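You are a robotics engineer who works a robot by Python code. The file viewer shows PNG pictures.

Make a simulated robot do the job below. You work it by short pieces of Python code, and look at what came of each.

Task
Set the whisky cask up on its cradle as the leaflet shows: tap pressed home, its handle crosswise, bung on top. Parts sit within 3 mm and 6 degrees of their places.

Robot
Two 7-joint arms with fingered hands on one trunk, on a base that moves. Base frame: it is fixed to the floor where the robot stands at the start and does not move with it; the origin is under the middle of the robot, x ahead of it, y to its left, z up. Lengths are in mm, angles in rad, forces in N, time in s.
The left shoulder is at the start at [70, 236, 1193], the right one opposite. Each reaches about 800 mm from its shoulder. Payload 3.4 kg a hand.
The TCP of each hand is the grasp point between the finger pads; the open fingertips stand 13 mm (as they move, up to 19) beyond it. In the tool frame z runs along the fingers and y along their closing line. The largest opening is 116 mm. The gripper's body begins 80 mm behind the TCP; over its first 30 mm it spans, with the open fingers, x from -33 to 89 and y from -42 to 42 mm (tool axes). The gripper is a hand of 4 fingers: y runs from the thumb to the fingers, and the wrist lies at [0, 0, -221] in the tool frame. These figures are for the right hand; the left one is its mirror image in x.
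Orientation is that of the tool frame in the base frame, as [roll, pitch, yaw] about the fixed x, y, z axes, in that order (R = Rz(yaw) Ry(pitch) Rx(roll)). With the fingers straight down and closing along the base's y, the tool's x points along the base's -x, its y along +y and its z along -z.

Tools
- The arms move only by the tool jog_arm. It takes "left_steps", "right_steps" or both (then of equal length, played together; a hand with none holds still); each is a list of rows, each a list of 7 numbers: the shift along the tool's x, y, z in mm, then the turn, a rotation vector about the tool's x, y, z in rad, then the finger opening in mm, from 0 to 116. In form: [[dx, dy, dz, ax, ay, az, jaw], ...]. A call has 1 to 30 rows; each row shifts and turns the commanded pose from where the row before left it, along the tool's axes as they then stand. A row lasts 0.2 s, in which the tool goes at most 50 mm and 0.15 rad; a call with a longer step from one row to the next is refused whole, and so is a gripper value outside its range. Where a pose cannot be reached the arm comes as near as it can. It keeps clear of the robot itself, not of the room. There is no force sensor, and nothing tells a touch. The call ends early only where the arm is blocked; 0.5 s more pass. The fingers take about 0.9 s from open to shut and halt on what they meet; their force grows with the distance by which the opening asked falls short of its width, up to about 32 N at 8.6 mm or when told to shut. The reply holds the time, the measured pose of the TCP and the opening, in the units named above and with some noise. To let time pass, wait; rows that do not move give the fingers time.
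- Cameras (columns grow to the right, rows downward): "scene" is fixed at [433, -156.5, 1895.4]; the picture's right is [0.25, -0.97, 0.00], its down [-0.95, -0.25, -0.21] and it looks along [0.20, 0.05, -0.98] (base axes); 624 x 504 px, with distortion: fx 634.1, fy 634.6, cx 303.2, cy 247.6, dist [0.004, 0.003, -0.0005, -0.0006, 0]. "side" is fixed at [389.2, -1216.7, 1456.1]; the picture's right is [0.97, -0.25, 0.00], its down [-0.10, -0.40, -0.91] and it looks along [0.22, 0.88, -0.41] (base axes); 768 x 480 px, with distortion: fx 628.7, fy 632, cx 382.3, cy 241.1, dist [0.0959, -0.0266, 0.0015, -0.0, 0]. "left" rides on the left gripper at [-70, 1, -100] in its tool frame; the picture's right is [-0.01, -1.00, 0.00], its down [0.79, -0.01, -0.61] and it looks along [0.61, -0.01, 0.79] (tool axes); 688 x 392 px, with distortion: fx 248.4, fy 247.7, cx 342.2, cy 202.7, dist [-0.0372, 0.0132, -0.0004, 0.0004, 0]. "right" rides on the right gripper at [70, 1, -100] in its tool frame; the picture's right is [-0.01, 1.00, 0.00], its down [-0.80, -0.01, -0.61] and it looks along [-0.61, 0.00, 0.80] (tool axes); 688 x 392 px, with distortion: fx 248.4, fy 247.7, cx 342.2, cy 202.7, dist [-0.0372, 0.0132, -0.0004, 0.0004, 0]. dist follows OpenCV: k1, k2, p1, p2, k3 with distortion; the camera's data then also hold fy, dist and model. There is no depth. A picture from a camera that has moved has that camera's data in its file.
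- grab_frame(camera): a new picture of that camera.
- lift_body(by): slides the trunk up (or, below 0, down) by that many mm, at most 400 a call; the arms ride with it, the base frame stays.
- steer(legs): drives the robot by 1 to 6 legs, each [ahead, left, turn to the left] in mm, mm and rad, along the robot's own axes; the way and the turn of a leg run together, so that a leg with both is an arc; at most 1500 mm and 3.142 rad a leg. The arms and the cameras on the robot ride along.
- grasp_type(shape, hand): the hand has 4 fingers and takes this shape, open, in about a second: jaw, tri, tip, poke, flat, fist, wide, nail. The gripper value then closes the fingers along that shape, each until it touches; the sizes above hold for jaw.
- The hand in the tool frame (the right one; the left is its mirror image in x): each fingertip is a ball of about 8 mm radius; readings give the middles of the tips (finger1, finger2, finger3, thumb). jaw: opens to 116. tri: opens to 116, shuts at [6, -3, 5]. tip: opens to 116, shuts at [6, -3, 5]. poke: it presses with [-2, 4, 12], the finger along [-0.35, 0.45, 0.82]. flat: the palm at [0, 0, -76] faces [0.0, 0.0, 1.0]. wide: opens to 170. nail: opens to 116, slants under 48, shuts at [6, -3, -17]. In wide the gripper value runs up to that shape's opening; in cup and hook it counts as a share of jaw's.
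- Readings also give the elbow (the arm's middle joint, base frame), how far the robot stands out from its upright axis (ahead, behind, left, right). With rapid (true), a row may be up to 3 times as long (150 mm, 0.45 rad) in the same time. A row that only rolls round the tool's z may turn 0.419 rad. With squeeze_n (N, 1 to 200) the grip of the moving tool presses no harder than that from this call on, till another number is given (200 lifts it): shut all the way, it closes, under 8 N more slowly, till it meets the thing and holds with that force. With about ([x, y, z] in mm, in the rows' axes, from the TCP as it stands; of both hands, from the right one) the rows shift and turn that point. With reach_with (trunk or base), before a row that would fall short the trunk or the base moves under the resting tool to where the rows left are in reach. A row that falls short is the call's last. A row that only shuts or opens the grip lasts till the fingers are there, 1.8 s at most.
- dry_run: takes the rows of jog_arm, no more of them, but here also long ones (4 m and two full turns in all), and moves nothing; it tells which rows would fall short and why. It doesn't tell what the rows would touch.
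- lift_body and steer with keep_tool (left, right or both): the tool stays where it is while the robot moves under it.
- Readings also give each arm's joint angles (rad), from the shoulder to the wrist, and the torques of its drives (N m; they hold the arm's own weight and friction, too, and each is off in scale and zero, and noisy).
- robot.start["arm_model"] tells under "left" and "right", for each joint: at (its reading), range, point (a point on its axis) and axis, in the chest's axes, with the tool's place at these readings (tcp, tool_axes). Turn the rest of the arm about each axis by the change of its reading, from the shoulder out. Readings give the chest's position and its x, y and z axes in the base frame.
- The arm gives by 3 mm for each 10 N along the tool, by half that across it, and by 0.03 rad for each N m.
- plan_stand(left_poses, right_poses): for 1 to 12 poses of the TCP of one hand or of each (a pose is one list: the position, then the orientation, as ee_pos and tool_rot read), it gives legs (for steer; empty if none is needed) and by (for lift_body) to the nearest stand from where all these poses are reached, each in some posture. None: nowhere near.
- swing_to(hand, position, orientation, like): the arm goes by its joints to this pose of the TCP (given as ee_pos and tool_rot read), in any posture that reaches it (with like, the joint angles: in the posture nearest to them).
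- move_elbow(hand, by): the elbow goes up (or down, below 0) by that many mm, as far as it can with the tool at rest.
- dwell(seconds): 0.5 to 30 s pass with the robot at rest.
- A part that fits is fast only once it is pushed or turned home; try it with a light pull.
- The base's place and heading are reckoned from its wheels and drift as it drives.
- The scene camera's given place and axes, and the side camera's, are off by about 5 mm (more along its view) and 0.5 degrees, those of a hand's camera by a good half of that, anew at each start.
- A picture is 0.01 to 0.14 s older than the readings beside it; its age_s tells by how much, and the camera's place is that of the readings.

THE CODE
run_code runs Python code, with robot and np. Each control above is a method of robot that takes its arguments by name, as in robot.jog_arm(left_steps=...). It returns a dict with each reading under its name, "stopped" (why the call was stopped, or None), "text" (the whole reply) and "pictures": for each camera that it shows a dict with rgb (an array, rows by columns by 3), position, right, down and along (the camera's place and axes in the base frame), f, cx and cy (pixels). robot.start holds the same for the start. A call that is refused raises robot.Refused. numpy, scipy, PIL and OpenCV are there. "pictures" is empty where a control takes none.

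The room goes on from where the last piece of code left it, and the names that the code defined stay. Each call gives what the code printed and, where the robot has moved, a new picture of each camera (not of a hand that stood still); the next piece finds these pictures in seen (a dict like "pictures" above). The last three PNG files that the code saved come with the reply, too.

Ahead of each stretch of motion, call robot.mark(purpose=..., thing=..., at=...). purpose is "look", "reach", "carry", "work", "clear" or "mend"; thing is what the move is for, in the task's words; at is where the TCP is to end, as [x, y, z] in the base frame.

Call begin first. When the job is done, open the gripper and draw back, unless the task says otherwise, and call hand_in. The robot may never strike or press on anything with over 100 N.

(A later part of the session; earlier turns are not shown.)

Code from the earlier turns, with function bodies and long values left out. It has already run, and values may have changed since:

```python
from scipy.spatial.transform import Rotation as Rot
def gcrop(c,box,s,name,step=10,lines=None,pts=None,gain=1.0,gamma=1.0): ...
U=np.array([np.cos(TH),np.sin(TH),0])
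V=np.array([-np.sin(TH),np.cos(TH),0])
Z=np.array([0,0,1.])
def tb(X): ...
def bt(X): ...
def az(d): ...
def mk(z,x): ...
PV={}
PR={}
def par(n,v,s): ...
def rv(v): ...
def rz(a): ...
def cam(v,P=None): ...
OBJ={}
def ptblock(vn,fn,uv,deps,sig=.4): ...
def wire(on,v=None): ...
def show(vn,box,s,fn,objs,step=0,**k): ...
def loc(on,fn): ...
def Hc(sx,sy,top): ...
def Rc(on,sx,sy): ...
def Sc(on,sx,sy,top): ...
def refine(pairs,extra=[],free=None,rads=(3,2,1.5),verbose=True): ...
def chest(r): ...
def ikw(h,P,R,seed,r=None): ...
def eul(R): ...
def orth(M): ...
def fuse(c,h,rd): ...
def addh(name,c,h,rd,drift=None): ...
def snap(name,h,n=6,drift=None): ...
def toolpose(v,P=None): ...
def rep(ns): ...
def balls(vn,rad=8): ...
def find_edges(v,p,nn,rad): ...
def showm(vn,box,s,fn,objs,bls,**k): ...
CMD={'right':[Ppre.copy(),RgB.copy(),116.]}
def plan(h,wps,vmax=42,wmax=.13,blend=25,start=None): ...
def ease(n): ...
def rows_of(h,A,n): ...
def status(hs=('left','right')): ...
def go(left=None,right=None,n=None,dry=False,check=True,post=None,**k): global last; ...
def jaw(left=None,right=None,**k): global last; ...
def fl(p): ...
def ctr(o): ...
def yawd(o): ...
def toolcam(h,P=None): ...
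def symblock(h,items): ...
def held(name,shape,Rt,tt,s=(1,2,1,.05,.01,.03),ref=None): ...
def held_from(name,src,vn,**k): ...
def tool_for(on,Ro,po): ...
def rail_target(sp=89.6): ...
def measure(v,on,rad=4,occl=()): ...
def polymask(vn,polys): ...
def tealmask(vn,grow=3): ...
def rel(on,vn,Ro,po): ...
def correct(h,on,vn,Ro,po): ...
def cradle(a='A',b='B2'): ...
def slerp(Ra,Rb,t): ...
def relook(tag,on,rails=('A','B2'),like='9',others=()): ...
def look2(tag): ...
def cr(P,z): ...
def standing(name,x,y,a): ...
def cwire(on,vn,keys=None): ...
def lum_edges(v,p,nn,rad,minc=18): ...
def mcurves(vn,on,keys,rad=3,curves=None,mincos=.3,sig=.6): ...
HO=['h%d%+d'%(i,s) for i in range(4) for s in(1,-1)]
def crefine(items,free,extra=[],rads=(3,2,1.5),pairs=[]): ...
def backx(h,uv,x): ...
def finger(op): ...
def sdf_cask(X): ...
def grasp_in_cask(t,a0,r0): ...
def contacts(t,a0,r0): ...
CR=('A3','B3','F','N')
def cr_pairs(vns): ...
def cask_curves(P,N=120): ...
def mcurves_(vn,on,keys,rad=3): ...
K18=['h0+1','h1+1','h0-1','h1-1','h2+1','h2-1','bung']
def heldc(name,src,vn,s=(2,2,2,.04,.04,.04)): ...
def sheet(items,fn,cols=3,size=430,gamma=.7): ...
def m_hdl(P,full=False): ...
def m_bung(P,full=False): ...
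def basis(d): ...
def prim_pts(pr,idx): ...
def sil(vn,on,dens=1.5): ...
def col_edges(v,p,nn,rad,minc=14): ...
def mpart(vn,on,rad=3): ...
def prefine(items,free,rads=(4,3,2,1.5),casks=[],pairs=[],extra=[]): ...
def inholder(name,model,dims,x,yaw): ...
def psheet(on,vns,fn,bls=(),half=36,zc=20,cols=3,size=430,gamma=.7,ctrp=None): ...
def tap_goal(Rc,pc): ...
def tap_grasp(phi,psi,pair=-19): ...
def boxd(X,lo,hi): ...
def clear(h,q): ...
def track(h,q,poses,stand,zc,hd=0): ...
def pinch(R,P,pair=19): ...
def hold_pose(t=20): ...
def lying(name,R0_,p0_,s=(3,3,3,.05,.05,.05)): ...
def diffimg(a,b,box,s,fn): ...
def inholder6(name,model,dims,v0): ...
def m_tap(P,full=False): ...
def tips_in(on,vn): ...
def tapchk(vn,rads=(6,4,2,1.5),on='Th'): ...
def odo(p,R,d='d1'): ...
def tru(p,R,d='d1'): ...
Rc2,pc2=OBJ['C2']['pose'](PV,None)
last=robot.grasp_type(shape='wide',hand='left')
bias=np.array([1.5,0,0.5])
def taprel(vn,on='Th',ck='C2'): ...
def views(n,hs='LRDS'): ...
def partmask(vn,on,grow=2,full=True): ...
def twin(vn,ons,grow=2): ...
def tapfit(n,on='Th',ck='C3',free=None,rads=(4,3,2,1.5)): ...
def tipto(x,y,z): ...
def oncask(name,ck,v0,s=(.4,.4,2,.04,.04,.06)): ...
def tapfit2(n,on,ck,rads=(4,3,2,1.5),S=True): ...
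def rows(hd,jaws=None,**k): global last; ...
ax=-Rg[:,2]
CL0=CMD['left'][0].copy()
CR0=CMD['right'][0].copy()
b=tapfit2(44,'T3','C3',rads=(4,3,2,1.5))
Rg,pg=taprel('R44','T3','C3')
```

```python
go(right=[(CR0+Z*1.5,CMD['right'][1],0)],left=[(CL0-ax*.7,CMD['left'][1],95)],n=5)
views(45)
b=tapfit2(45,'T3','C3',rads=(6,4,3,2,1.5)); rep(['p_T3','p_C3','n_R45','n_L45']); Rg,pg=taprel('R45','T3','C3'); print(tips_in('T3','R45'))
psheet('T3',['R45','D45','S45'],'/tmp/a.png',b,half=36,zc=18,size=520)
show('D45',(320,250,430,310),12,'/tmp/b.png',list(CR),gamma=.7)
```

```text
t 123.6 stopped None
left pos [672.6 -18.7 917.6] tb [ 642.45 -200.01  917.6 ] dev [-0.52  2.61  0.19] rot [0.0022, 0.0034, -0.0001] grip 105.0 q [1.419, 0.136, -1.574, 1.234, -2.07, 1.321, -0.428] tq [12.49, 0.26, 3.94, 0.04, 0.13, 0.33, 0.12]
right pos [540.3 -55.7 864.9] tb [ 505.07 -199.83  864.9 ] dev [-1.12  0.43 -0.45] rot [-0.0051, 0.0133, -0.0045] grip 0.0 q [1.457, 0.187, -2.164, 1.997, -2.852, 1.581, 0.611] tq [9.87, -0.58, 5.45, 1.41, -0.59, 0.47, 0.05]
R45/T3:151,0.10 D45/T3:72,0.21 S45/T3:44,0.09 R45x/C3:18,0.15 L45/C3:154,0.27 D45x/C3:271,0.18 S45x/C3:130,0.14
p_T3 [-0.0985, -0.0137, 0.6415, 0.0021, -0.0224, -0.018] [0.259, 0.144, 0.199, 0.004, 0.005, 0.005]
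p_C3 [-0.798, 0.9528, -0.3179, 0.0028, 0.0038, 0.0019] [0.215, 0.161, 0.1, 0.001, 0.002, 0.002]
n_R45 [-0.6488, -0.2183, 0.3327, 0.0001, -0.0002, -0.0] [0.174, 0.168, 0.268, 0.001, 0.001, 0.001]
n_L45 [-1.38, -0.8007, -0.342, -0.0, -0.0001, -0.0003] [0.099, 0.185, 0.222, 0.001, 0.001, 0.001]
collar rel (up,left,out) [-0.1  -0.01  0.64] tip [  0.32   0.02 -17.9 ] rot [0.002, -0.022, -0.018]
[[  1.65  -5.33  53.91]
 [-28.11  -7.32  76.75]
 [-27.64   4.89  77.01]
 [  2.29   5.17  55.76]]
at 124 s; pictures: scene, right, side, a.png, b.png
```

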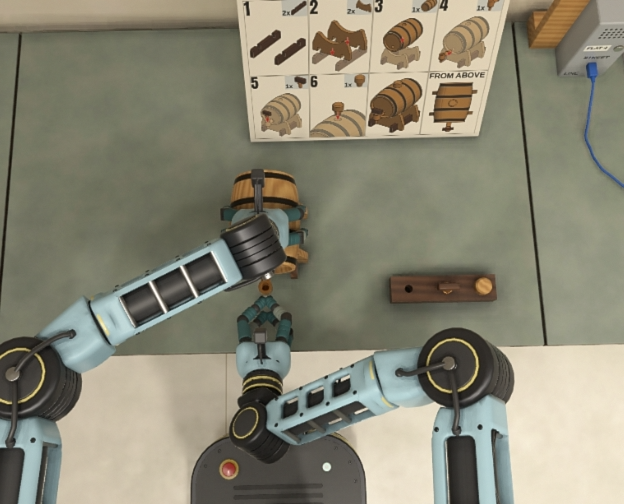

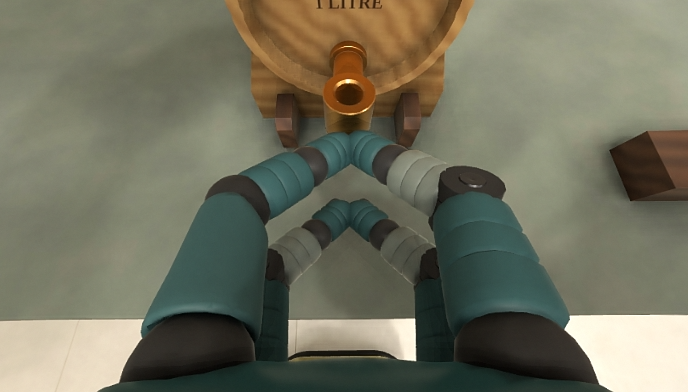

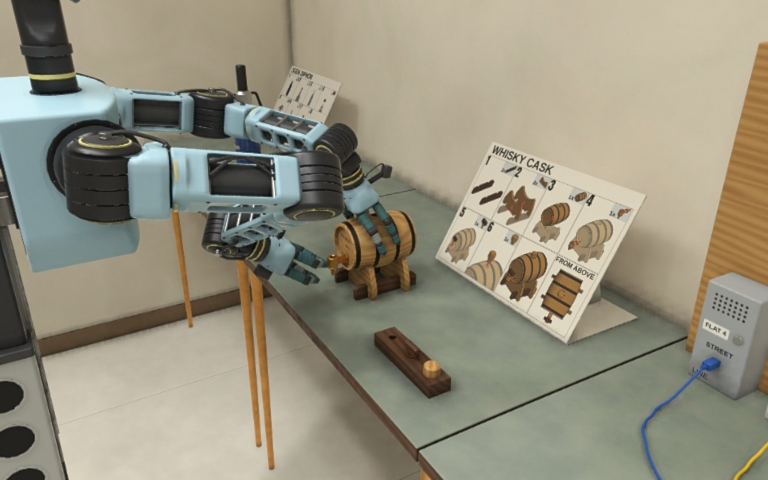

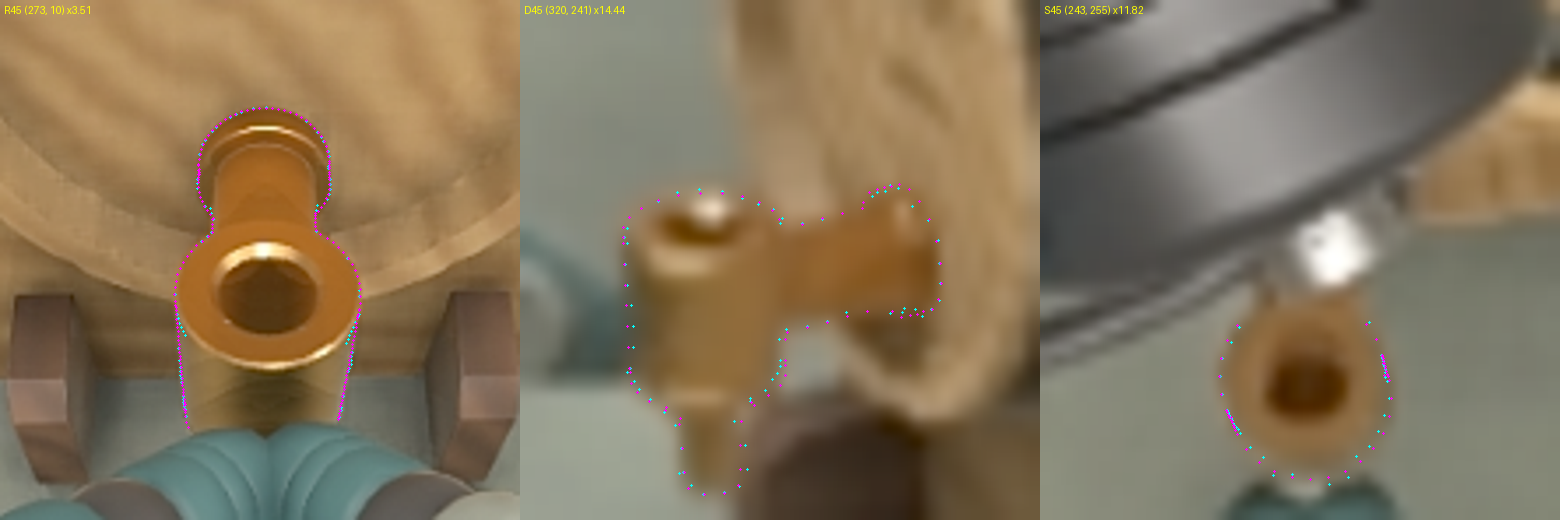

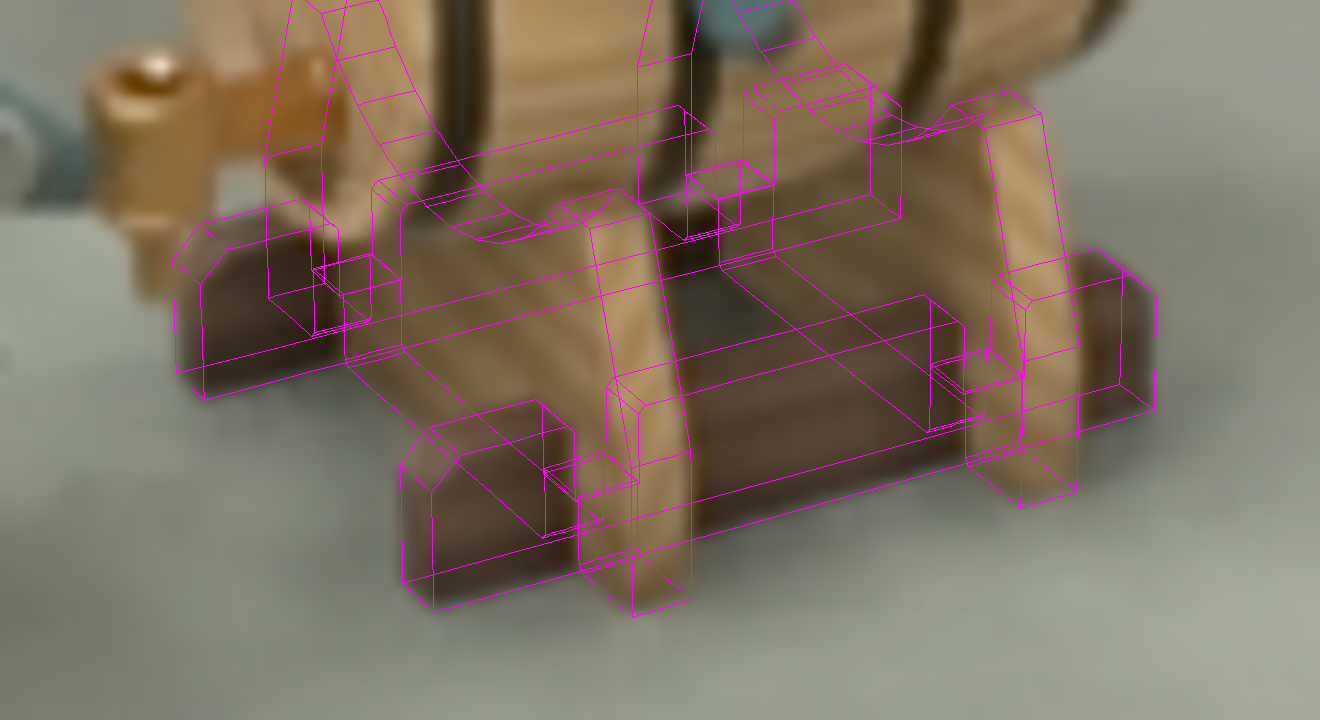

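```python
Rt,pt=toolpose('R45'); mid=pt+Rt@[18.8,0,4.6]; CMD0=[CMD['right'][0].copy(),CMD['right'][1].copy()]; print(Rg.T@(mid-pg))
ax=-Rg[:,2]
robot.mark(purpose='work',thing='try the tap with a light pull',at=[float(x) for x in tipto(-.5,0,28).round(0)])
jaw(right=32)
go(right=[(tipto(-.5,0,31.5),CMD0[1],32)],n=4,post={'right':0})
print(last['right_fingertips'])
tqa=np.array(last['right_joint torques'])
rows({'right':[-ax*a for a in [.8,1.4,1.2,.6]]})
print(last['right_fingertips'],np.array(last['right_joint torques'])-tqa,last['left_joint torques'])
views(46)
b=tapfit2(46,'T3','C3',rads=(6,4,3,2,1.5)); rep(['p_T3','p_C3','n_R46','n_L46']); Rg,pg=taprel('R46','T3','C3'); print(tips_in('T3','R46'))
psheet('T3',['R46','D46','S46'],'/tmp/a.png',b,half=36,zc=18,size=520)
```

```text
[ 1.4   0.92 55.68]
t 124.5 stopped None
right pos [540.3 -55.9 864.8] tb [ 505.02 -200.02  864.8 ] dev [-1.12  0.23 -0.55] rot [-0.0065, 0.0161, -0.0043] grip 30.6 q [1.456, 0.187, -2.164, 1.997, -2.852, 1.581, 0.611] tq [10.1, -1.01, 5.63, 1.06, -0.55, 0.41, 0.03]
t 126.9 stopped None
right pos [563.1 -49.2 862.7] tb [ 528.78 -199.74  862.7 ] dev [-1.87  1.4  -0.64] rot [-0.0065, 0.0161, -0.0043] grip 14.8 q [1.466, 0.199, -2.161, 1.93, -2.848, 1.504, 0.581] tq [10.43, -0.97, 5.8, 1.11, -0.55, 0.36, 0.01]
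[[19.1, 19.5, 4.8], [-18.3, 9.3, 5.2], [-18.5, -8.1, 5.5], [17.8, -18.5, 3.6]]
t 128.3 stopped None
right pos [560.3 -50.4 862.8] tb [ 525.76 -200.14  862.8 ] dev [-0.81  1.26 -0.56] rot [-0.0062, 0.013, -0.0061] grip 13.4 q [1.464, 0.199, -2.161, 1.936, -2.85, 1.511, 0.583] tq [7.56, -2.8, 4.84, 3.47, 0.27, -0.25, 0.05]
[[19.3, 15.6, 4.0], [-18.5, 5.5, 3.5], [-18.9, -5.3, 4.1], [18.9, -17.2, 3.7]] [-2.87 -1.83 -0.96  2.36  0.82 -0.61  0.04] [13.51, 1.24, 4.29, -1.0, -0.56, -0.33, 0.12]
R46/T3:154,0.10 D46/T3:71,0.27 S46/T3:46,0.09 R46x/C3:27,0.14 L46/C3:154,0.25 D46x/C3:271,0.18 S46x/C3:129,0.14
p_T3 [0.1423, 0.0213, 0.8881, 0.0001, -0.0213, -0.0201] [0.231, 0.115, 0.151, 0.003, 0.005, 0.006]
p_C3 [-0.5763, 0.9631, 1.4615, 0.0023, 0.0107, 0.0023] [0.203, 0.155, 0.097, 0.001, 0.001, 0.002]
n_R46 [-0.0112, -0.1052, 0.1024, 0.0001, -0.0002, 0.0001] [0.125, 0.156, 0.237, 0.001, 0.001, 0.001]
n_L46 [-1.0723, -1.0956, -0.6083, -0.0, -0.0002, -0.0001] [0.096, 0.18, 0.211, 0.001, 0.001, 0.001]
collar rel (up,left,out) [0.14 0.02 0.89] tip [  0.54   0.02 -17.66] rot [0.0, -0.021, -0.02]
[[ -0.01 -15.43  30.82]
 [-31.26  -6.27  52.53]
 [-32.16   4.52  52.39]
 [ -0.89  17.35  31.7 ]]
at 128 s; pictures: scene, right, side, a.png
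```

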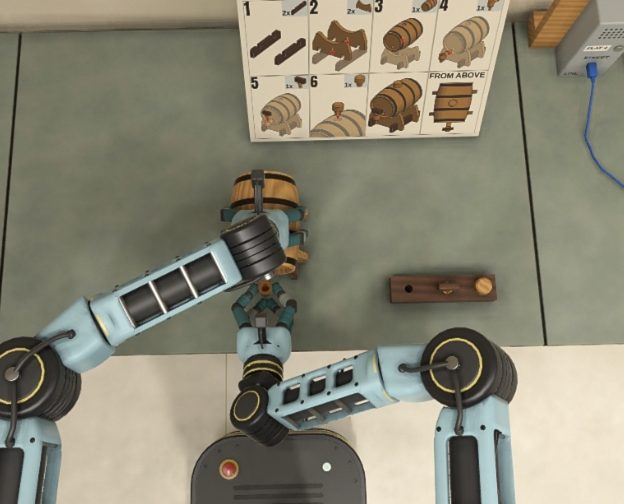

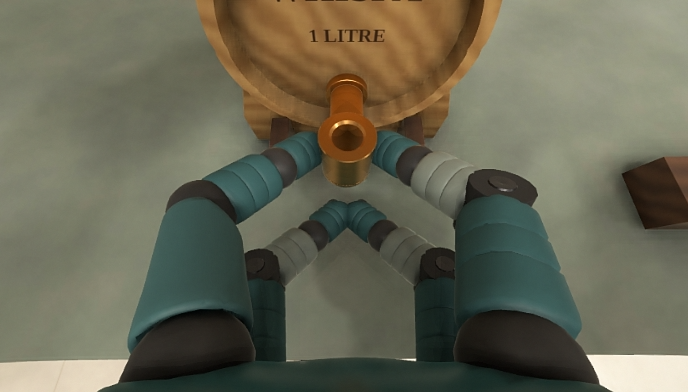

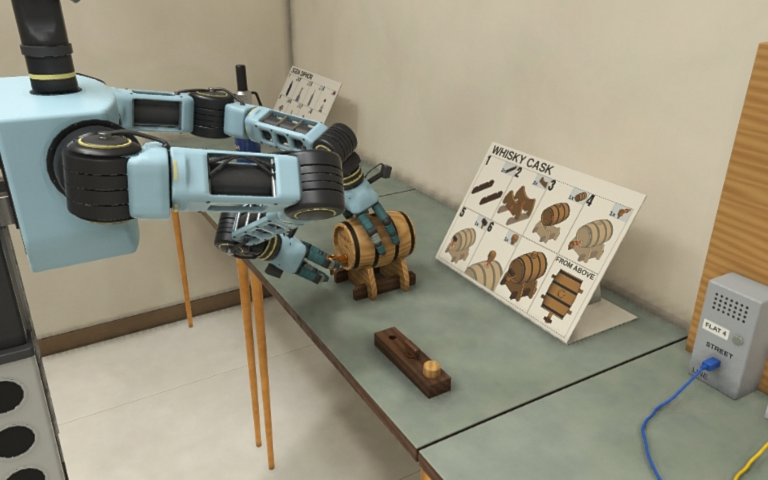

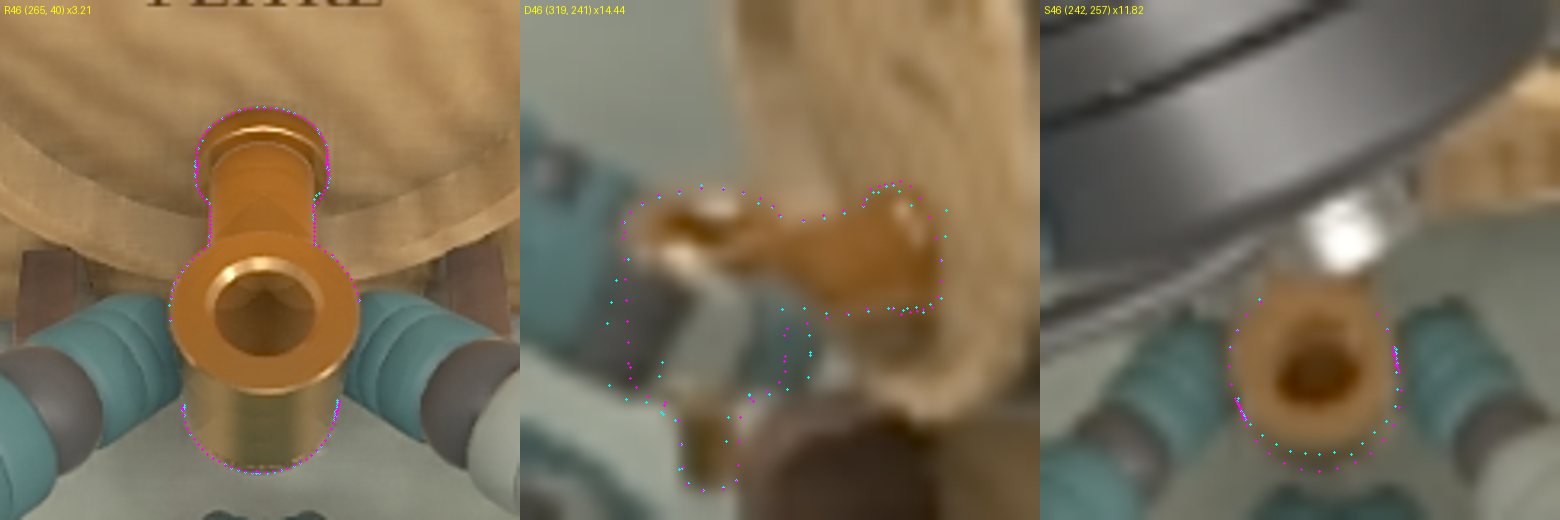

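```python
RK,pK=OBJ['K']['pose'](PV,None); print(tb(pK),RK.round(3))
yK=RK[:,0]*np.sign(RK[:,0]@V); fK=np.cross(yK,Z); fK/=np.linalg.norm(fK); print(np.degrees(np.arctan2(fK[1],fK[0])))
def handR(f,t): t=np.radians(t); return mk(f*np.sin(t)-Z*np.cos(t),f)
RK28=handR(fK,28); print(RK28[:,1]@V, CMD['right'][1][:,1]@V)
def pin(R,P,zt=4.3): return P-R@[18.8,0,zt]
pGK=pin(RK28,pK+Z*14); pGKo,RGKo=odo(pGK,RK28); print(tb(pGK))
c0=CMD['right']
RW=[(c0[0]-U*28+Z*4,c0[1],48),(bt([490,-330,890]),slerp(c0[1],RGKo,.55),48),(pGKo+Z*45-U*12+V*25,RGKo,48),(pGKo+Z*24-U*3+bias,RGKo,48)]
sv=CMD['right'][2]; CMD['right'][2]=48
A,n=plan('right',RW,blend=18); rr,endR=rows_of('right',A,max(n,16)); CMD['right'][2]=sv; print(n,len(rr))
def mkrows(h,ds,js): return [[round(float(x),3) for x in CMD[h][1].T@d]+[0,0,0,float(j)] for d,j in zip(ds,js)]
N=len(rr); sh=np.zeros(N); sh[3:8]=[3,7.5,9,7.5,3]; js=np.r_[[112,124,132,132,132,132,132,132],np.linspace(126,95,N-8)]
dL=[ax*s for s in sh]; lr=mkrows('left',dL,js)
print(robot.dry_run(left_steps=lr,right_steps=rr)['text'])
# whole way: grasp, lift, above socket, in socket
RT,pT=OBJ['T3']['pose'](PV,None); pS=pT+RT@[11.84,0,33.51]; print('socket',tb(pS))
RS=handR(U,28); pSI,_=odo(pin(RS,pS+Z*14),RS)
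seq=[(pGKo,RGKo,48),(pGKo+Z*70,RGKo,48),(pSI+Z*25-U*15-V*60,RS,48),(pSI+Z*20,RS,48),(pSI-Z*5,RS,48)]
def longrows(h,seq,start=None):
    p,R,_=start or CMD[h]; out=[]
    for P,Q,j in seq: out.append([float(x) for x in np.r_[R.T@(P-p),Rot.from_matrix(R.T@Q).as_rotvec(),j]]); p,R=P,Q
    return out
r2=longrows('right',RW+seq); l2=mkrows('left',[ax*30]+[ax*0]*(len(r2)-1),[95]*len(r2))
print(robot.dry_run(left_steps=l2,right_steps=r2)['text'])
l3=mkrows('left',[ax*0]*len(r2),[95]*len(r2))
print(robot.dry_run(left_steps=l3,right_steps=r2)['text'])
```

```text
[ 545.02 -507.49  826.05] [[ 0.28  0.96  0.  ]
 [-0.96  0.28 -0.  ]
 [-0.    0.    1.  ]]
16.12261054278484
-0.9999727978378693 -0.9999376723974027
[ 526.4  -507.63  835.03]
12 16
every row is in reach
left fingertips at the last pose, as now bent (base frame): [[704.0, 50.0, 919.0], [670.0, 44.0, 904.0], [702.0, -77.0, 904.0], [735.0, -64.0, 919.0]]
right fingertips at the last pose, as now bent (base frame): [[659.0, -359.0, 864.0], [624.0, -358.0, 848.0], [621.0, -348.0, 847.0], [650.0, -327.0, 864.0]]
socket [ 539.65 -199.9   888.51]
every row is in reach
left fingertips at the last pose, as now bent (base frame): [[704.0, 50.0, 919.0], [669.0, 44.0, 904.0], [702.0, -77.0, 904.0], [735.0, -64.0, 919.0]]
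right fingertips at the last pose, as now bent (base frame): [[575.0, -63.0, 897.0], [539.0, -62.0, 881.0], [536.0, -51.0, 880.0], [566.0, -31.0, 897.0]]
right hand would fall short: row 8 (row 8: the arm would meet the other arm; short by 18.0 mm and 0.0 rad; another posture of the arm reaches the last pose; with reach_with the robot looks for a place from which the rows are in reach)
left fingertips at the last pose, as now bent (base frame): [[675.0, 42.0, 919.0], [640.0, 36.0, 904.0], [673.0, -85.0, 904.0], [706.0, -72.0, 919.0]]
right fingertips at the last pose, as now bent (base frame): [[575.0, -63.0, 897.0], [539.0, -62.0, 881.0], [536.0, -51.0, 880.0], [566.0, -31.0, 897.0]]
at 128 s; pictures: scene, side
```

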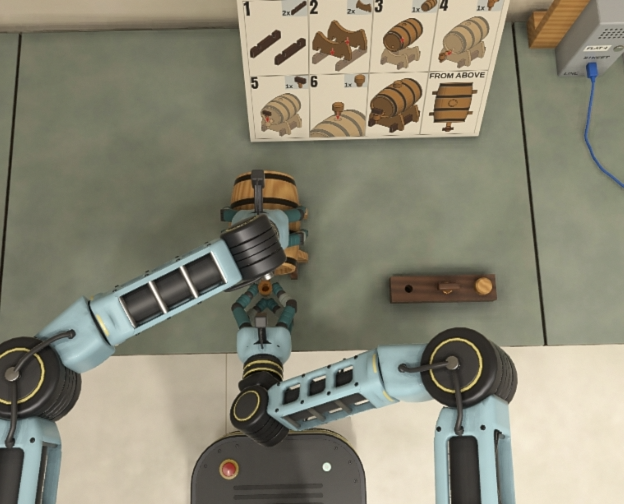

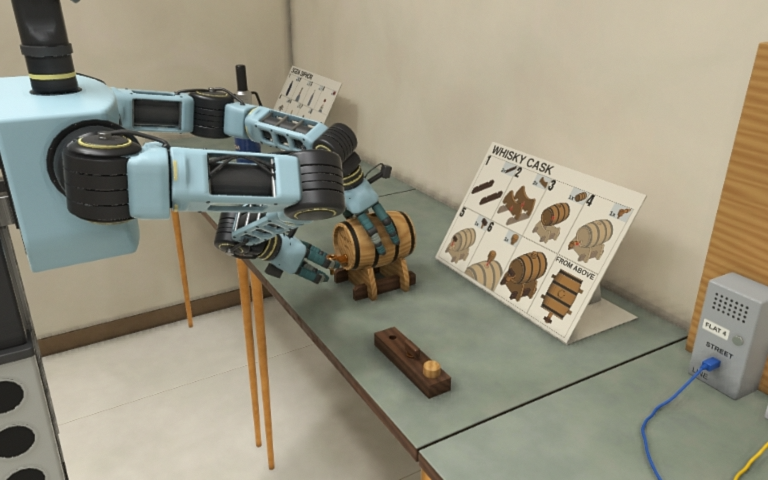

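```python
seq2=[(pGKo,RGKo,48),(pGKo+Z*70,RGKo,48),(pSI+Z*32-U*10-V*60,RS,48),(pSI+Z*30+U*4,RS,48),(pSI-Z*8,RS,48)]
r2=longrows('right',RW+seq2); l2=mkrows('left',[ax*33]+[ax*0]*(len(r2)-1),[95]*len(r2))
t=robot.dry_run(left_steps=l2,right_steps=r2)['text']; print(t[:200])
if 'every row' in t:
    robot.mark(purpose='clear',thing='let go of the tap',at=[float(x) for x in CMD['right'][0].round(0)])
    jaw(right=48)
    dL=[ax*s*1.1 for s in sh]; lr=mkrows('left',dL,js)
    robot.mark(purpose='reach',thing='handle (left hand moves its hold back on the cask to make room)',at=[float(x) for x in endR[0].round(0)])
    last=robot.jog_arm(left_steps=lr,right_steps=rr); CMD['right']=endR; CMD['left'][0]=CMD['left'][0]+np.sum(dL,0); CMD['left'][2]=95.
    status(); print(last['left_fingertips'],last['right_fingertips'])
    views(47)
    b=prefine([('R47','K'),('R47','G')],['n_R47'],pairs=[('R47','H')]); rep(['n_R47'])
    psheet('K',['R47'],'/tmp/a.png',b,half=50,zc=10,size=900,cols=1)
    print(tips_in('K','R47'))
```

```text
every row is in reach
left fingertips at the last pose, as now bent (base frame): [[707.0, 51.0, 919.0], [672.0, 45.0, 904.0], [705.0, -76.0, 904.0], [738.0, -63.0, 919.0]]
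right fingertips at the las
t 130.0 stopped None
right pos [558.1 -50.5 863.1] tb [ 523.61 -199.64  863.1 ] dev [-3.01  1.16 -0.26] rot [-0.0087, 0.0175, -0.0038] grip 48.5 q [1.463, 0.195, -2.161, 1.941, -2.85, 1.517, 0.586] tq [10.54, -0.91, 5.73, 0.89, -0.54, 0.39, 0.03]
t 133.8 stopped None
left pos [703.2 -12.4 917.5] tb [ 673.61 -202.22  917.5 ] dev [-1.74  0.14  0.25] rot [0.002, 0.0043, -0.0021] grip 106.0 q [1.419, 0.044, -1.56, 1.007, -2.039, 1.269, -0.562] tq [13.22, -1.36, 3.93, 0.51, 0.33, -0.13, 0.14]
right pos [ 637.6 -348.9  859.8] tb [ 519.4  -508.42  859.8 ] dev [-3.3  -0.91  0.27] rot [-0.0035, 0.0174, -0.0065] grip 48.5 q [1.728, 1.346, -2.204, 2.119, -2.26, 0.864, -0.499] tq [7.07, -1.99, 6.39, 0.73, -0.16, -0.27, 0.03]
[[-19.0, 55.7, 7.4], [18.2, 62.4, 5.0], [18.3, -61.0, 4.9], [-19.0, -54.9, 6.0]] [[18.5, 32.2, 4.5], [-18.9, 30.7, 4.0], [-18.8, -32.4, 5.0], [19.8, -32.2, 4.3]]
R47/K:134,0.40 R47/G:72,0.13 R47/H:173,0.11
n_R47 [-0.754, 0.2762, -0.7551, 0.0003, 0.0003, -0.0002] [0.054, 0.089, 0.07, 0.001, 0.001, 0.001]
[[ 31.76  -6.55  36.56]
 [ 30.   -40.09  20.04]
 [-33.09 -39.07  19.19]
 [-32.63  -4.99  37.32]]
at 134 s; pictures: scene, right, left, side, a.png
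```

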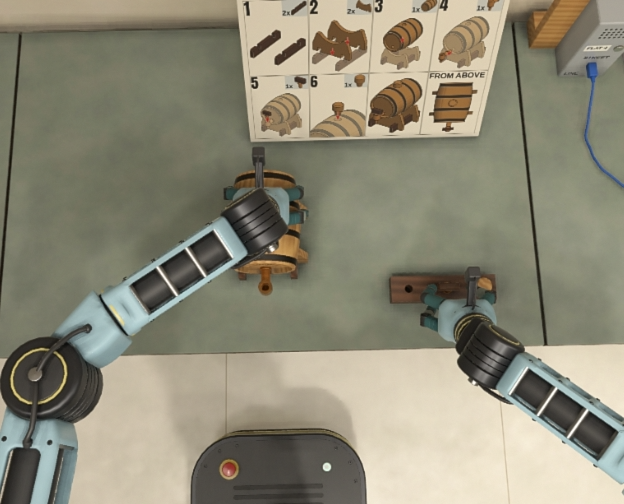

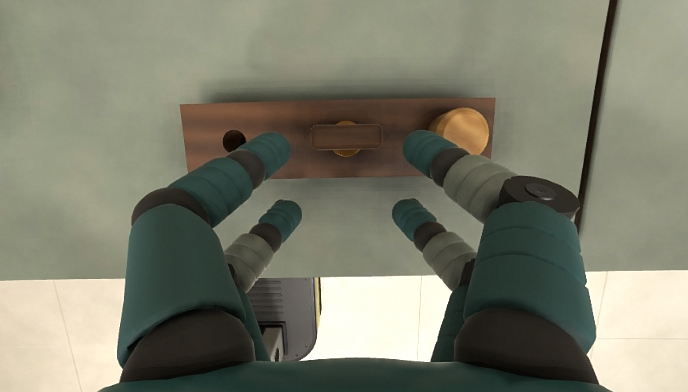

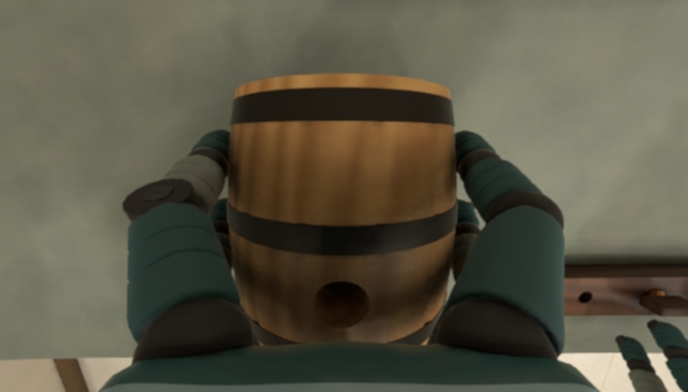

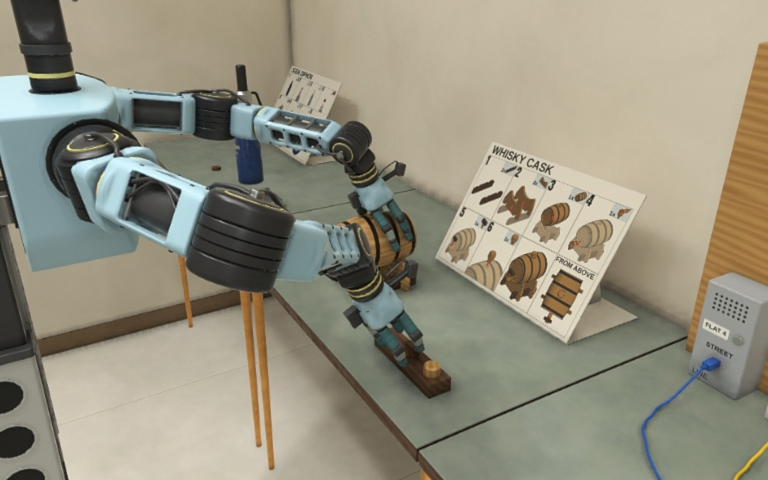

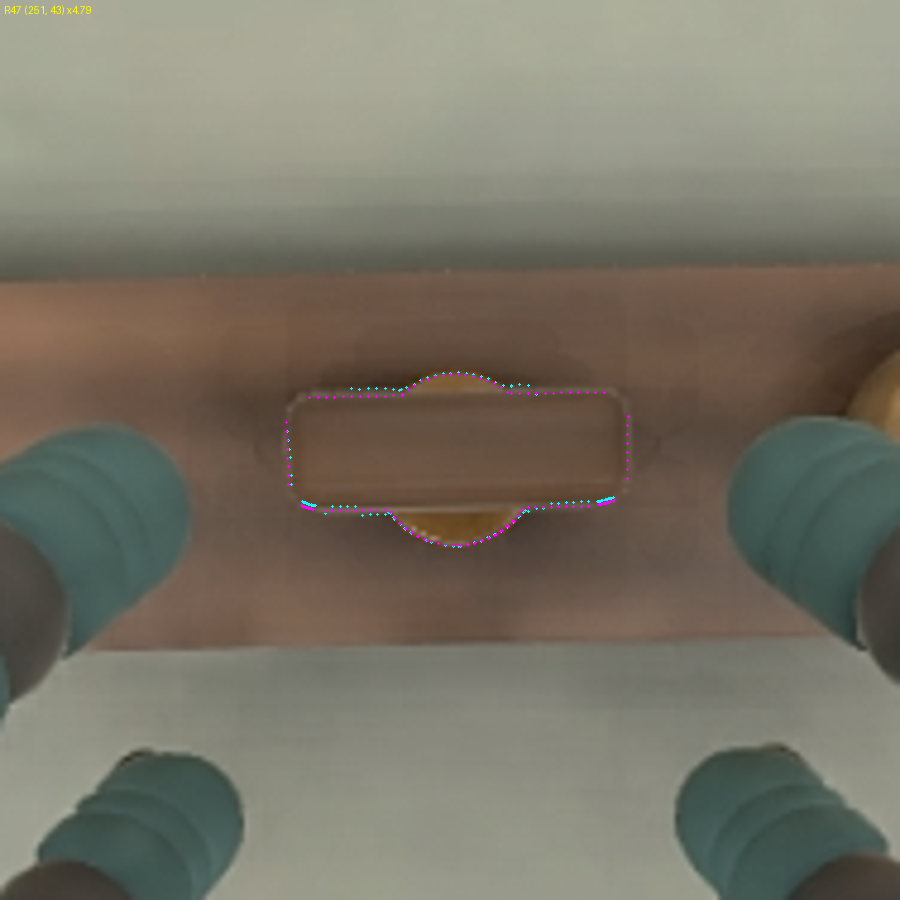

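```python
RK,pK=OBJ['K']['pose'](PV,None); Rt,pt=toolpose('R47'); mid=pt+Rt@[18.9,0,4.4]; print(RK.T@(mid-pK), Rt[:,1]@RK[:,1], np.degrees(np.arcsin(Rt[:,2]@RK[:,1])))
dyaw=np.arcsin(Rt[:,1]@RK[:,1]); droll=np.arcsin(Rt[:,1]@RK[:,2]); print(dyaw,droll)
Q=rz(-dyaw); Rn=Q@CMD['right'][1]
tgt=pK+RK@[0,.4,14]; pn=CMD['right'][0]+(tgt-(pt+Q@Rt@[18.9,0,4.4]))
robot.mark(purpose='reach',thing='handle',at=[float(x) for x in pn.round(0)])
go(right=[(pn,Rn,46)],n=4,post={'right':0},squeeze_n=20)
print(last['right_fingertips'])
views(48,'RD')
b=prefine([('R48','K'),('R48','G')],['n_R48'],pairs=[('R48','H')]); rep(['n_R48'])
psheet('K',['R48'],'/tmp/a.png',b,half=45,zc=10,size=900,cols=1)
print(tips_in('K','R48'))
```

```text
[-0.44 -5.99 36.83] -0.007641220703433361 26.965534467349045
-0.007641295064976217 0.00013397166329035825
t 136.2 stopped None
right pos [ 643.4 -346.9  835.2] tb [ 525.52 -508.06  835.2 ] dev [-3.79 -0.16 -1.5 ] rot [-0.003, 0.0186, -0.0057] grip 28.2 q [1.665, 1.286, -2.211, 2.047, -2.302, 0.798, -0.463] tq [7.84, -1.54, 6.01, 0.75, -0.14, -0.21, -0.03]
[[19.7, 26.1, 5.9], [-19.1, 16.0, 4.6], [-19.1, -15.6, 4.7], [19.4, -24.3, 5.0]]
R48/K:116,0.44 R48/G:67,0.15 R48/H:188,0.12
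n_R48 [-0.6948, -0.1196, -0.1783, -0.0012, -0.0002, -0.0009] [0.037, 0.07, 0.053, 0.001, 0.001, 0.0]
[[ 25.72   2.42  12.16]
 [ 15.67 -32.77  -4.29]
 [-15.93 -32.75  -4.41]
 [-24.68   1.69  12.77]]
at 136 s; pictures: scene, right, side, a.png
```

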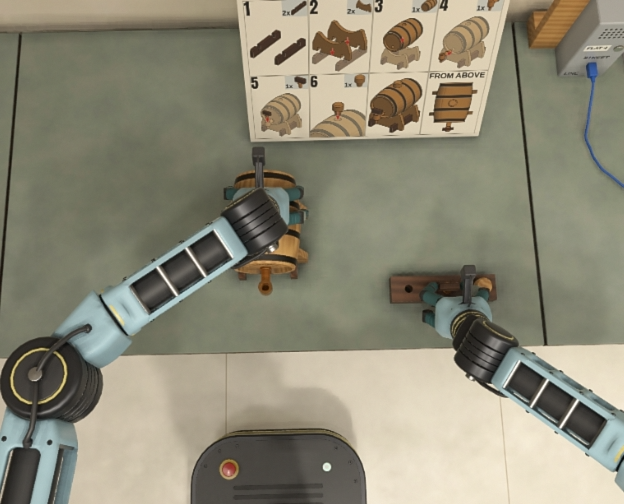

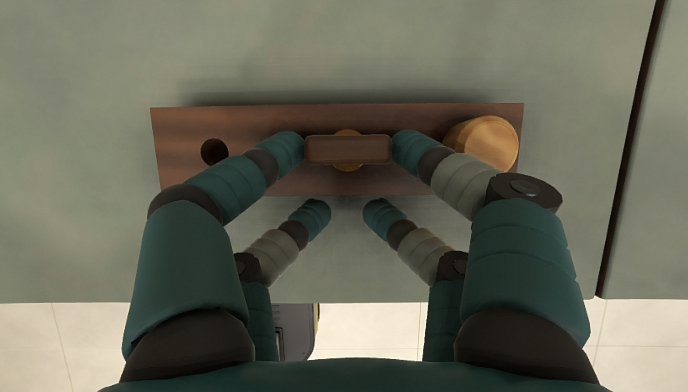

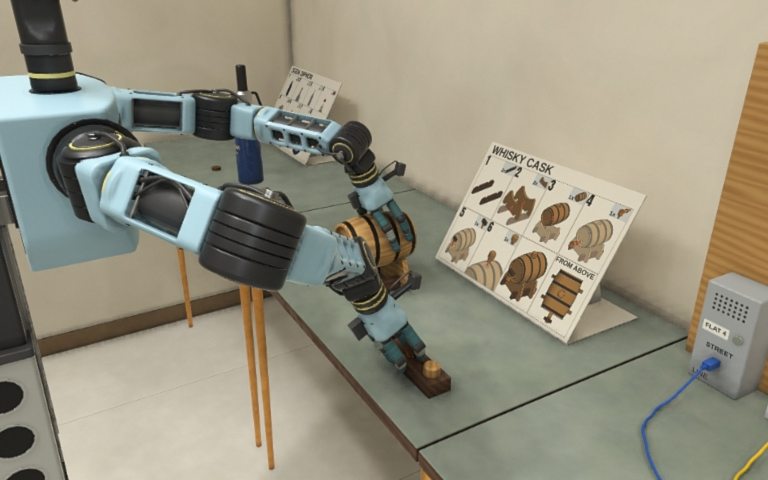

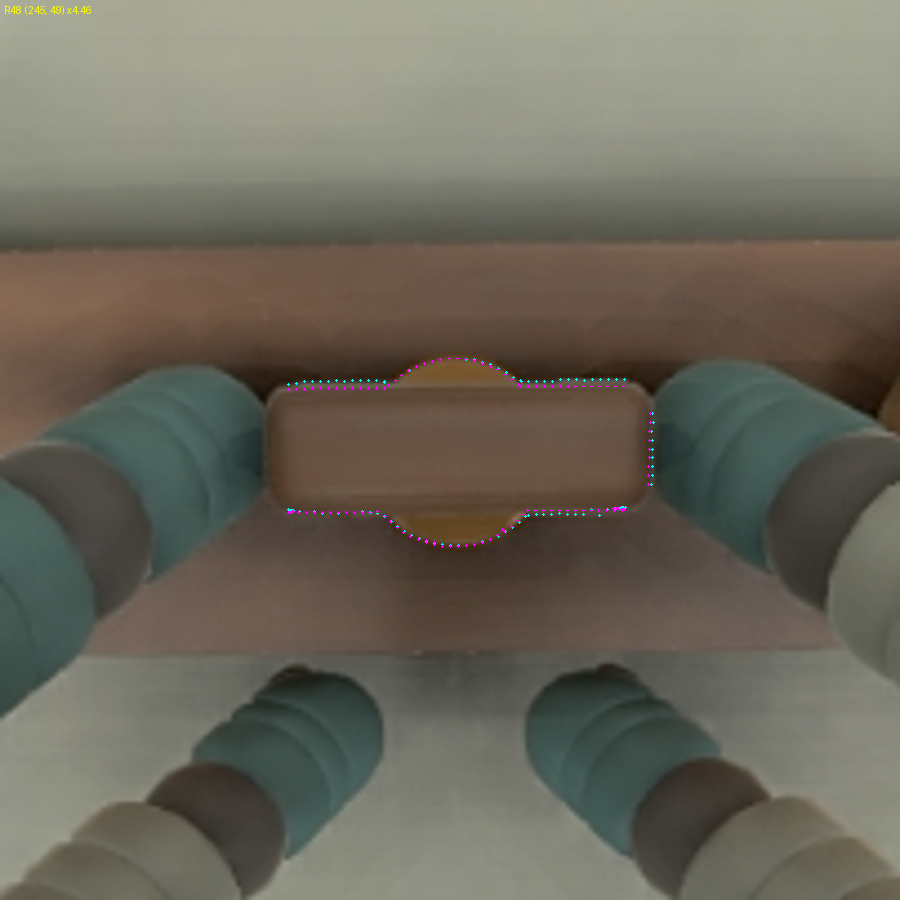

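```python
PR['hdld']=(np.array([17.7,6.1,4.3,21.7,2.4,9.8,4.]),np.array([.4,.4,.4,.4,.3,.3,.3])); PV['hdld'][:]=PR['hdld'][0]
b=prefine([(v,'K') for v in('R47','R48','R25','R26','R29','R24','D24','D34','D37','D45')]+[('R47','G'),('R48','G')],['n_R47','n_R48','hdld','p_K'],rads=(1.5,1.5,1.2),pairs=[('R47','H'),('R48','H')]); rep(['hdld','p_K'])
psheet('K',['R47','R48','R25','R24','D37','D45'],'/tmp/a.png',b,half=28,zc=10,size=450)
# cask and tap after the left hand's new hold
lying('C4',Rc2,pc2,(2,2,3,.02,.02,.02)); oncask('T4','C4',[0,0,.65,.002,-.021,-.019]); PR['p_T4']=(PV['p_T4'].copy(),np.array([.1,.1,.15,.004,.005,.006]))
snap('S48','scene'); tealmask('S48',1); twin('S48',['T4'],1); polymask('S48x',[[(0,330),(130,280),(222,222),(222,185),(250,183),(250,140),(268,140),(268,183),(310,185),(310,228),(285,232),(275,255),(240,262),(140,350),(0,500)]])
polymask('D47',[[(150,150),(345,215),(365,235),(378,262),(420,330),(300,400)],[(345,160),(410,160),(395,205),(355,215)]])
b=prefine([('S48','T4')],['p_C4','n_L47'],rads=(4,3,2,1.5),casks=[('L47','C4',HO+['bung']),('S48x','C4',HO),('D47','C4',HO)]); rep(['p_C4','n_L47'])
showm('S48',(215,150,325,305),7,'/tmp/b.png',[],[dict(x,name=('S48',)) for x in b if x['name'][0][:3]=='S48'])
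RT,pT=OBJ['T4']['pose'](PV,None); pS=pT+RT@[11.84,0,33.51]; print('socket',tb(pS))
```

```text
R47/K:127,0.29 R48/K:103,0.35 R25/K:130,0.09 R26/K:130,0.07 R29/K:131,0.10 R24/K:113,0.06 D24/K:30,0.22 D34/K:32,0.23 D37/K:30,0.19 D45/K:27,0.21 R47/G:71,0.11 R48/G:66,0.14 R47/H:173,0.10 R48/H:188,0.12
hdld [17.8477, 5.8905, 4.1383, 21.8448, 2.7179, 9.8143, 4.0702] [0.085, 0.072, 0.117, 0.088, 0.234, 0.038, 0.271]
p_K [4.978, -0.1339, -0.0089, -0.0055, 0.0025] [0.052, 0.055, 0.006, 0.005, 0.004]
S48/T4:82,0.14 L47/C4:159,0.21 S48x/C4:126,0.16 D47/C4:207,0.20
p_C4 [-0.9791, 0.5779, -0.4137, -0.0004, 0.0003, -0.0004] [0.255, 0.167, 0.118, 0.001, 0.002, 0.002]
n_L47 [-1.2788, -0.1682, -0.1628, 0.0002, -0.0004, -0.0003] [0.112, 0.225, 0.266, 0.001, 0.001, 0.001]
socket [ 541.93 -200.07  886.92]
at 136 s; pictures: a.png, b.png
```

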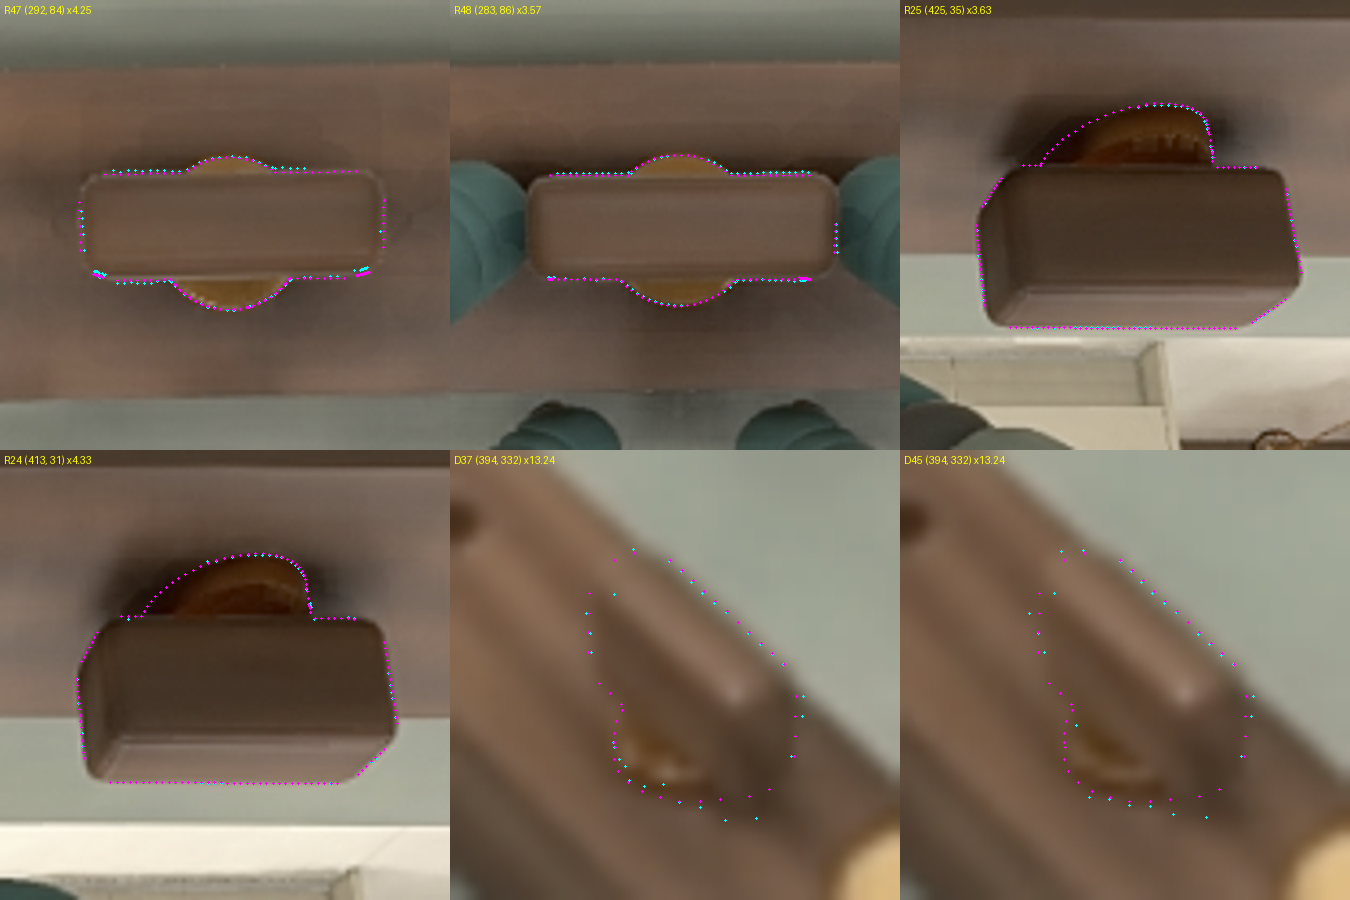

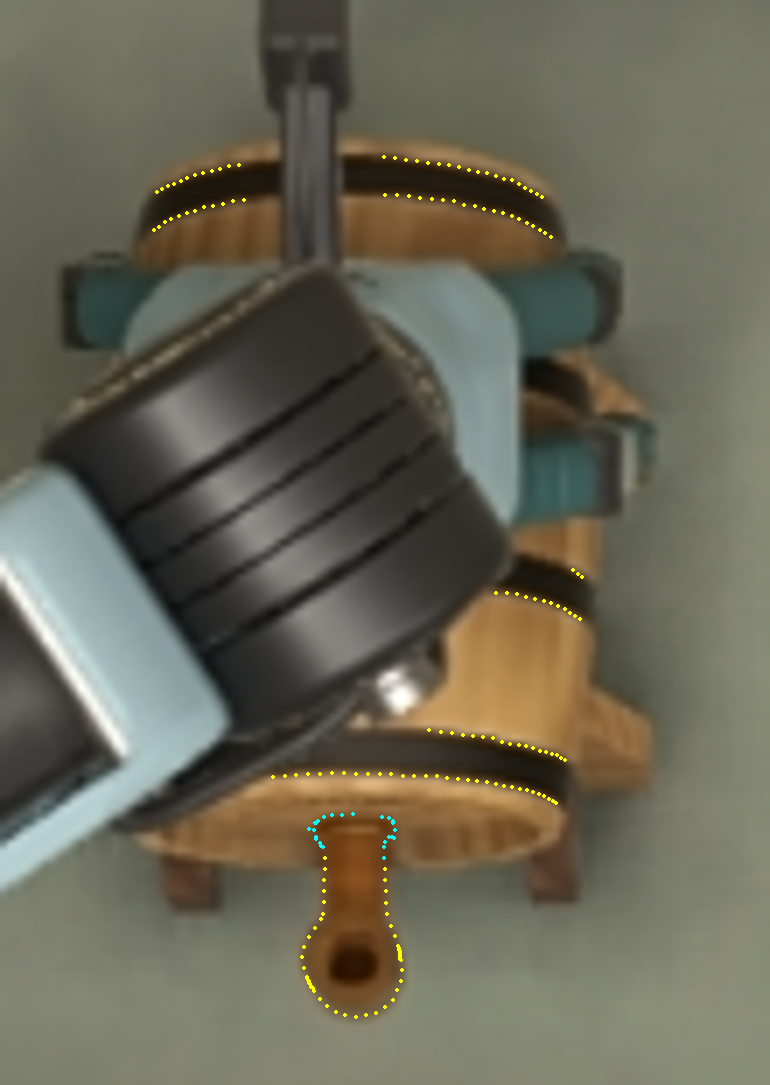

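```python
heldc('Kh','K','R48',(1.5,2,2,.12,.03,.03)); OBJ['Kh']['model']=m_hdl; OBJ['Kh']['deps']=['h_Kh','hdld']
MH=np.array([[0,0,1.],[-1,0,0],[0,-1,0]])
def hdl_goal(on='T4'):
    RT,pT=OBJ[on]['pose'](PV,None); return RT@MH,pT+RT@[PV['tapd'][2],0,PV['tapd'][0]]
RKg,pKg=hdl_goal()
pP,RP=correct('right','Kh','R48',RKg,pKg+RKg[:,2]*23); print(tb(pP))
c0=CMD['right']
robot.mark(purpose='carry',thing='handle to the tap socket',at=[float(x) for x in pP.round(0)])
RW=[(c0[0]+Z*42,c0[1],0),(c0[0]+Z*75+V*50,c0[1],0),(pP+Z*6-V*60,RP,0),(pP,RP,0)]
A,n=plan('right',RW,blend=12); N=22
# slow start while the stem leaves the holder
s=(np.arange(N)+.5)/N; v=np.minimum(.06+(s/.42)**2,1)*np.sin(np.clip((1-s)/.3,0,1)*np.pi/2); cs=np.cumsum(v)/v.sum()
_e=ease; ease=lambda n:cs; rr,endR=rows_of('right',A,N); ease=_e
print(np.linalg.norm(np.array(rr)[:,:3],axis=1).round(1))
t=robot.dry_run(right_steps=rr)['text']; print(t[:100])
if 'every row' in t:
    last=robot.jog_arm(right_steps=rr); CMD['right']=endR; status(); print(last['right_fingertips'])
    views(49)
    gcrop(cam('R49'),(270,70,430,230),6,'/tmp/a.png',0,gamma=.7)
    gcrop(cam('D49'),(300,200,390,300),11,'/tmp/b.png',0,gamma=.7)
```

```text
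[ 525.47 -201.98  920.1 ]
[ 1.6  2.2  3.4  5.2  7.6 10.6 12.9 18.1 23.4 24.9 25.7 25.7 25.7 25.7 25.7 25.7 24.8 22.5 19.1 14.5  9.   3.1]
every row is in reach
right fingertips at the last pose, as now bent (base frame): [[584.0, -72.0, 9
t 141.4 stopped None
left pos [703.3 -12.3 917.6] tb [ 673.73 -202.15  917.6 ] dev [-1.64  0.24  0.35] rot [0.0002, 0.0038, -0.0019] grip 105.9 q [1.419, 0.044, -1.56, 1.009, -2.04, 1.269, -0.557] tq [12.79, -0.04, 3.59, 0.37, 0.2, 0.09, 0.14]
right pos [558.4 -52.5 919.5] tb [ 523.36 -201.64  919.5 ] dev [-2.12 -0.24 -0.6 ] rot [-0.0032, 0.016, -0.0025] grip 19.8 q [1.639, 0.36, -1.873, 1.929, -2.128, 1.307, 0.147] tq [12.02, 0.04, 6.62, -0.21, -0.35, 0.13, -0.03]
[[19.0, 23.4, 4.7], [-19.5, 5.2, 4.1], [-19.6, -4.2, 3.6], [19.5, -22.4, 4.2]]
at 141 s; pictures: scene, right, side, a.png, b.png
```

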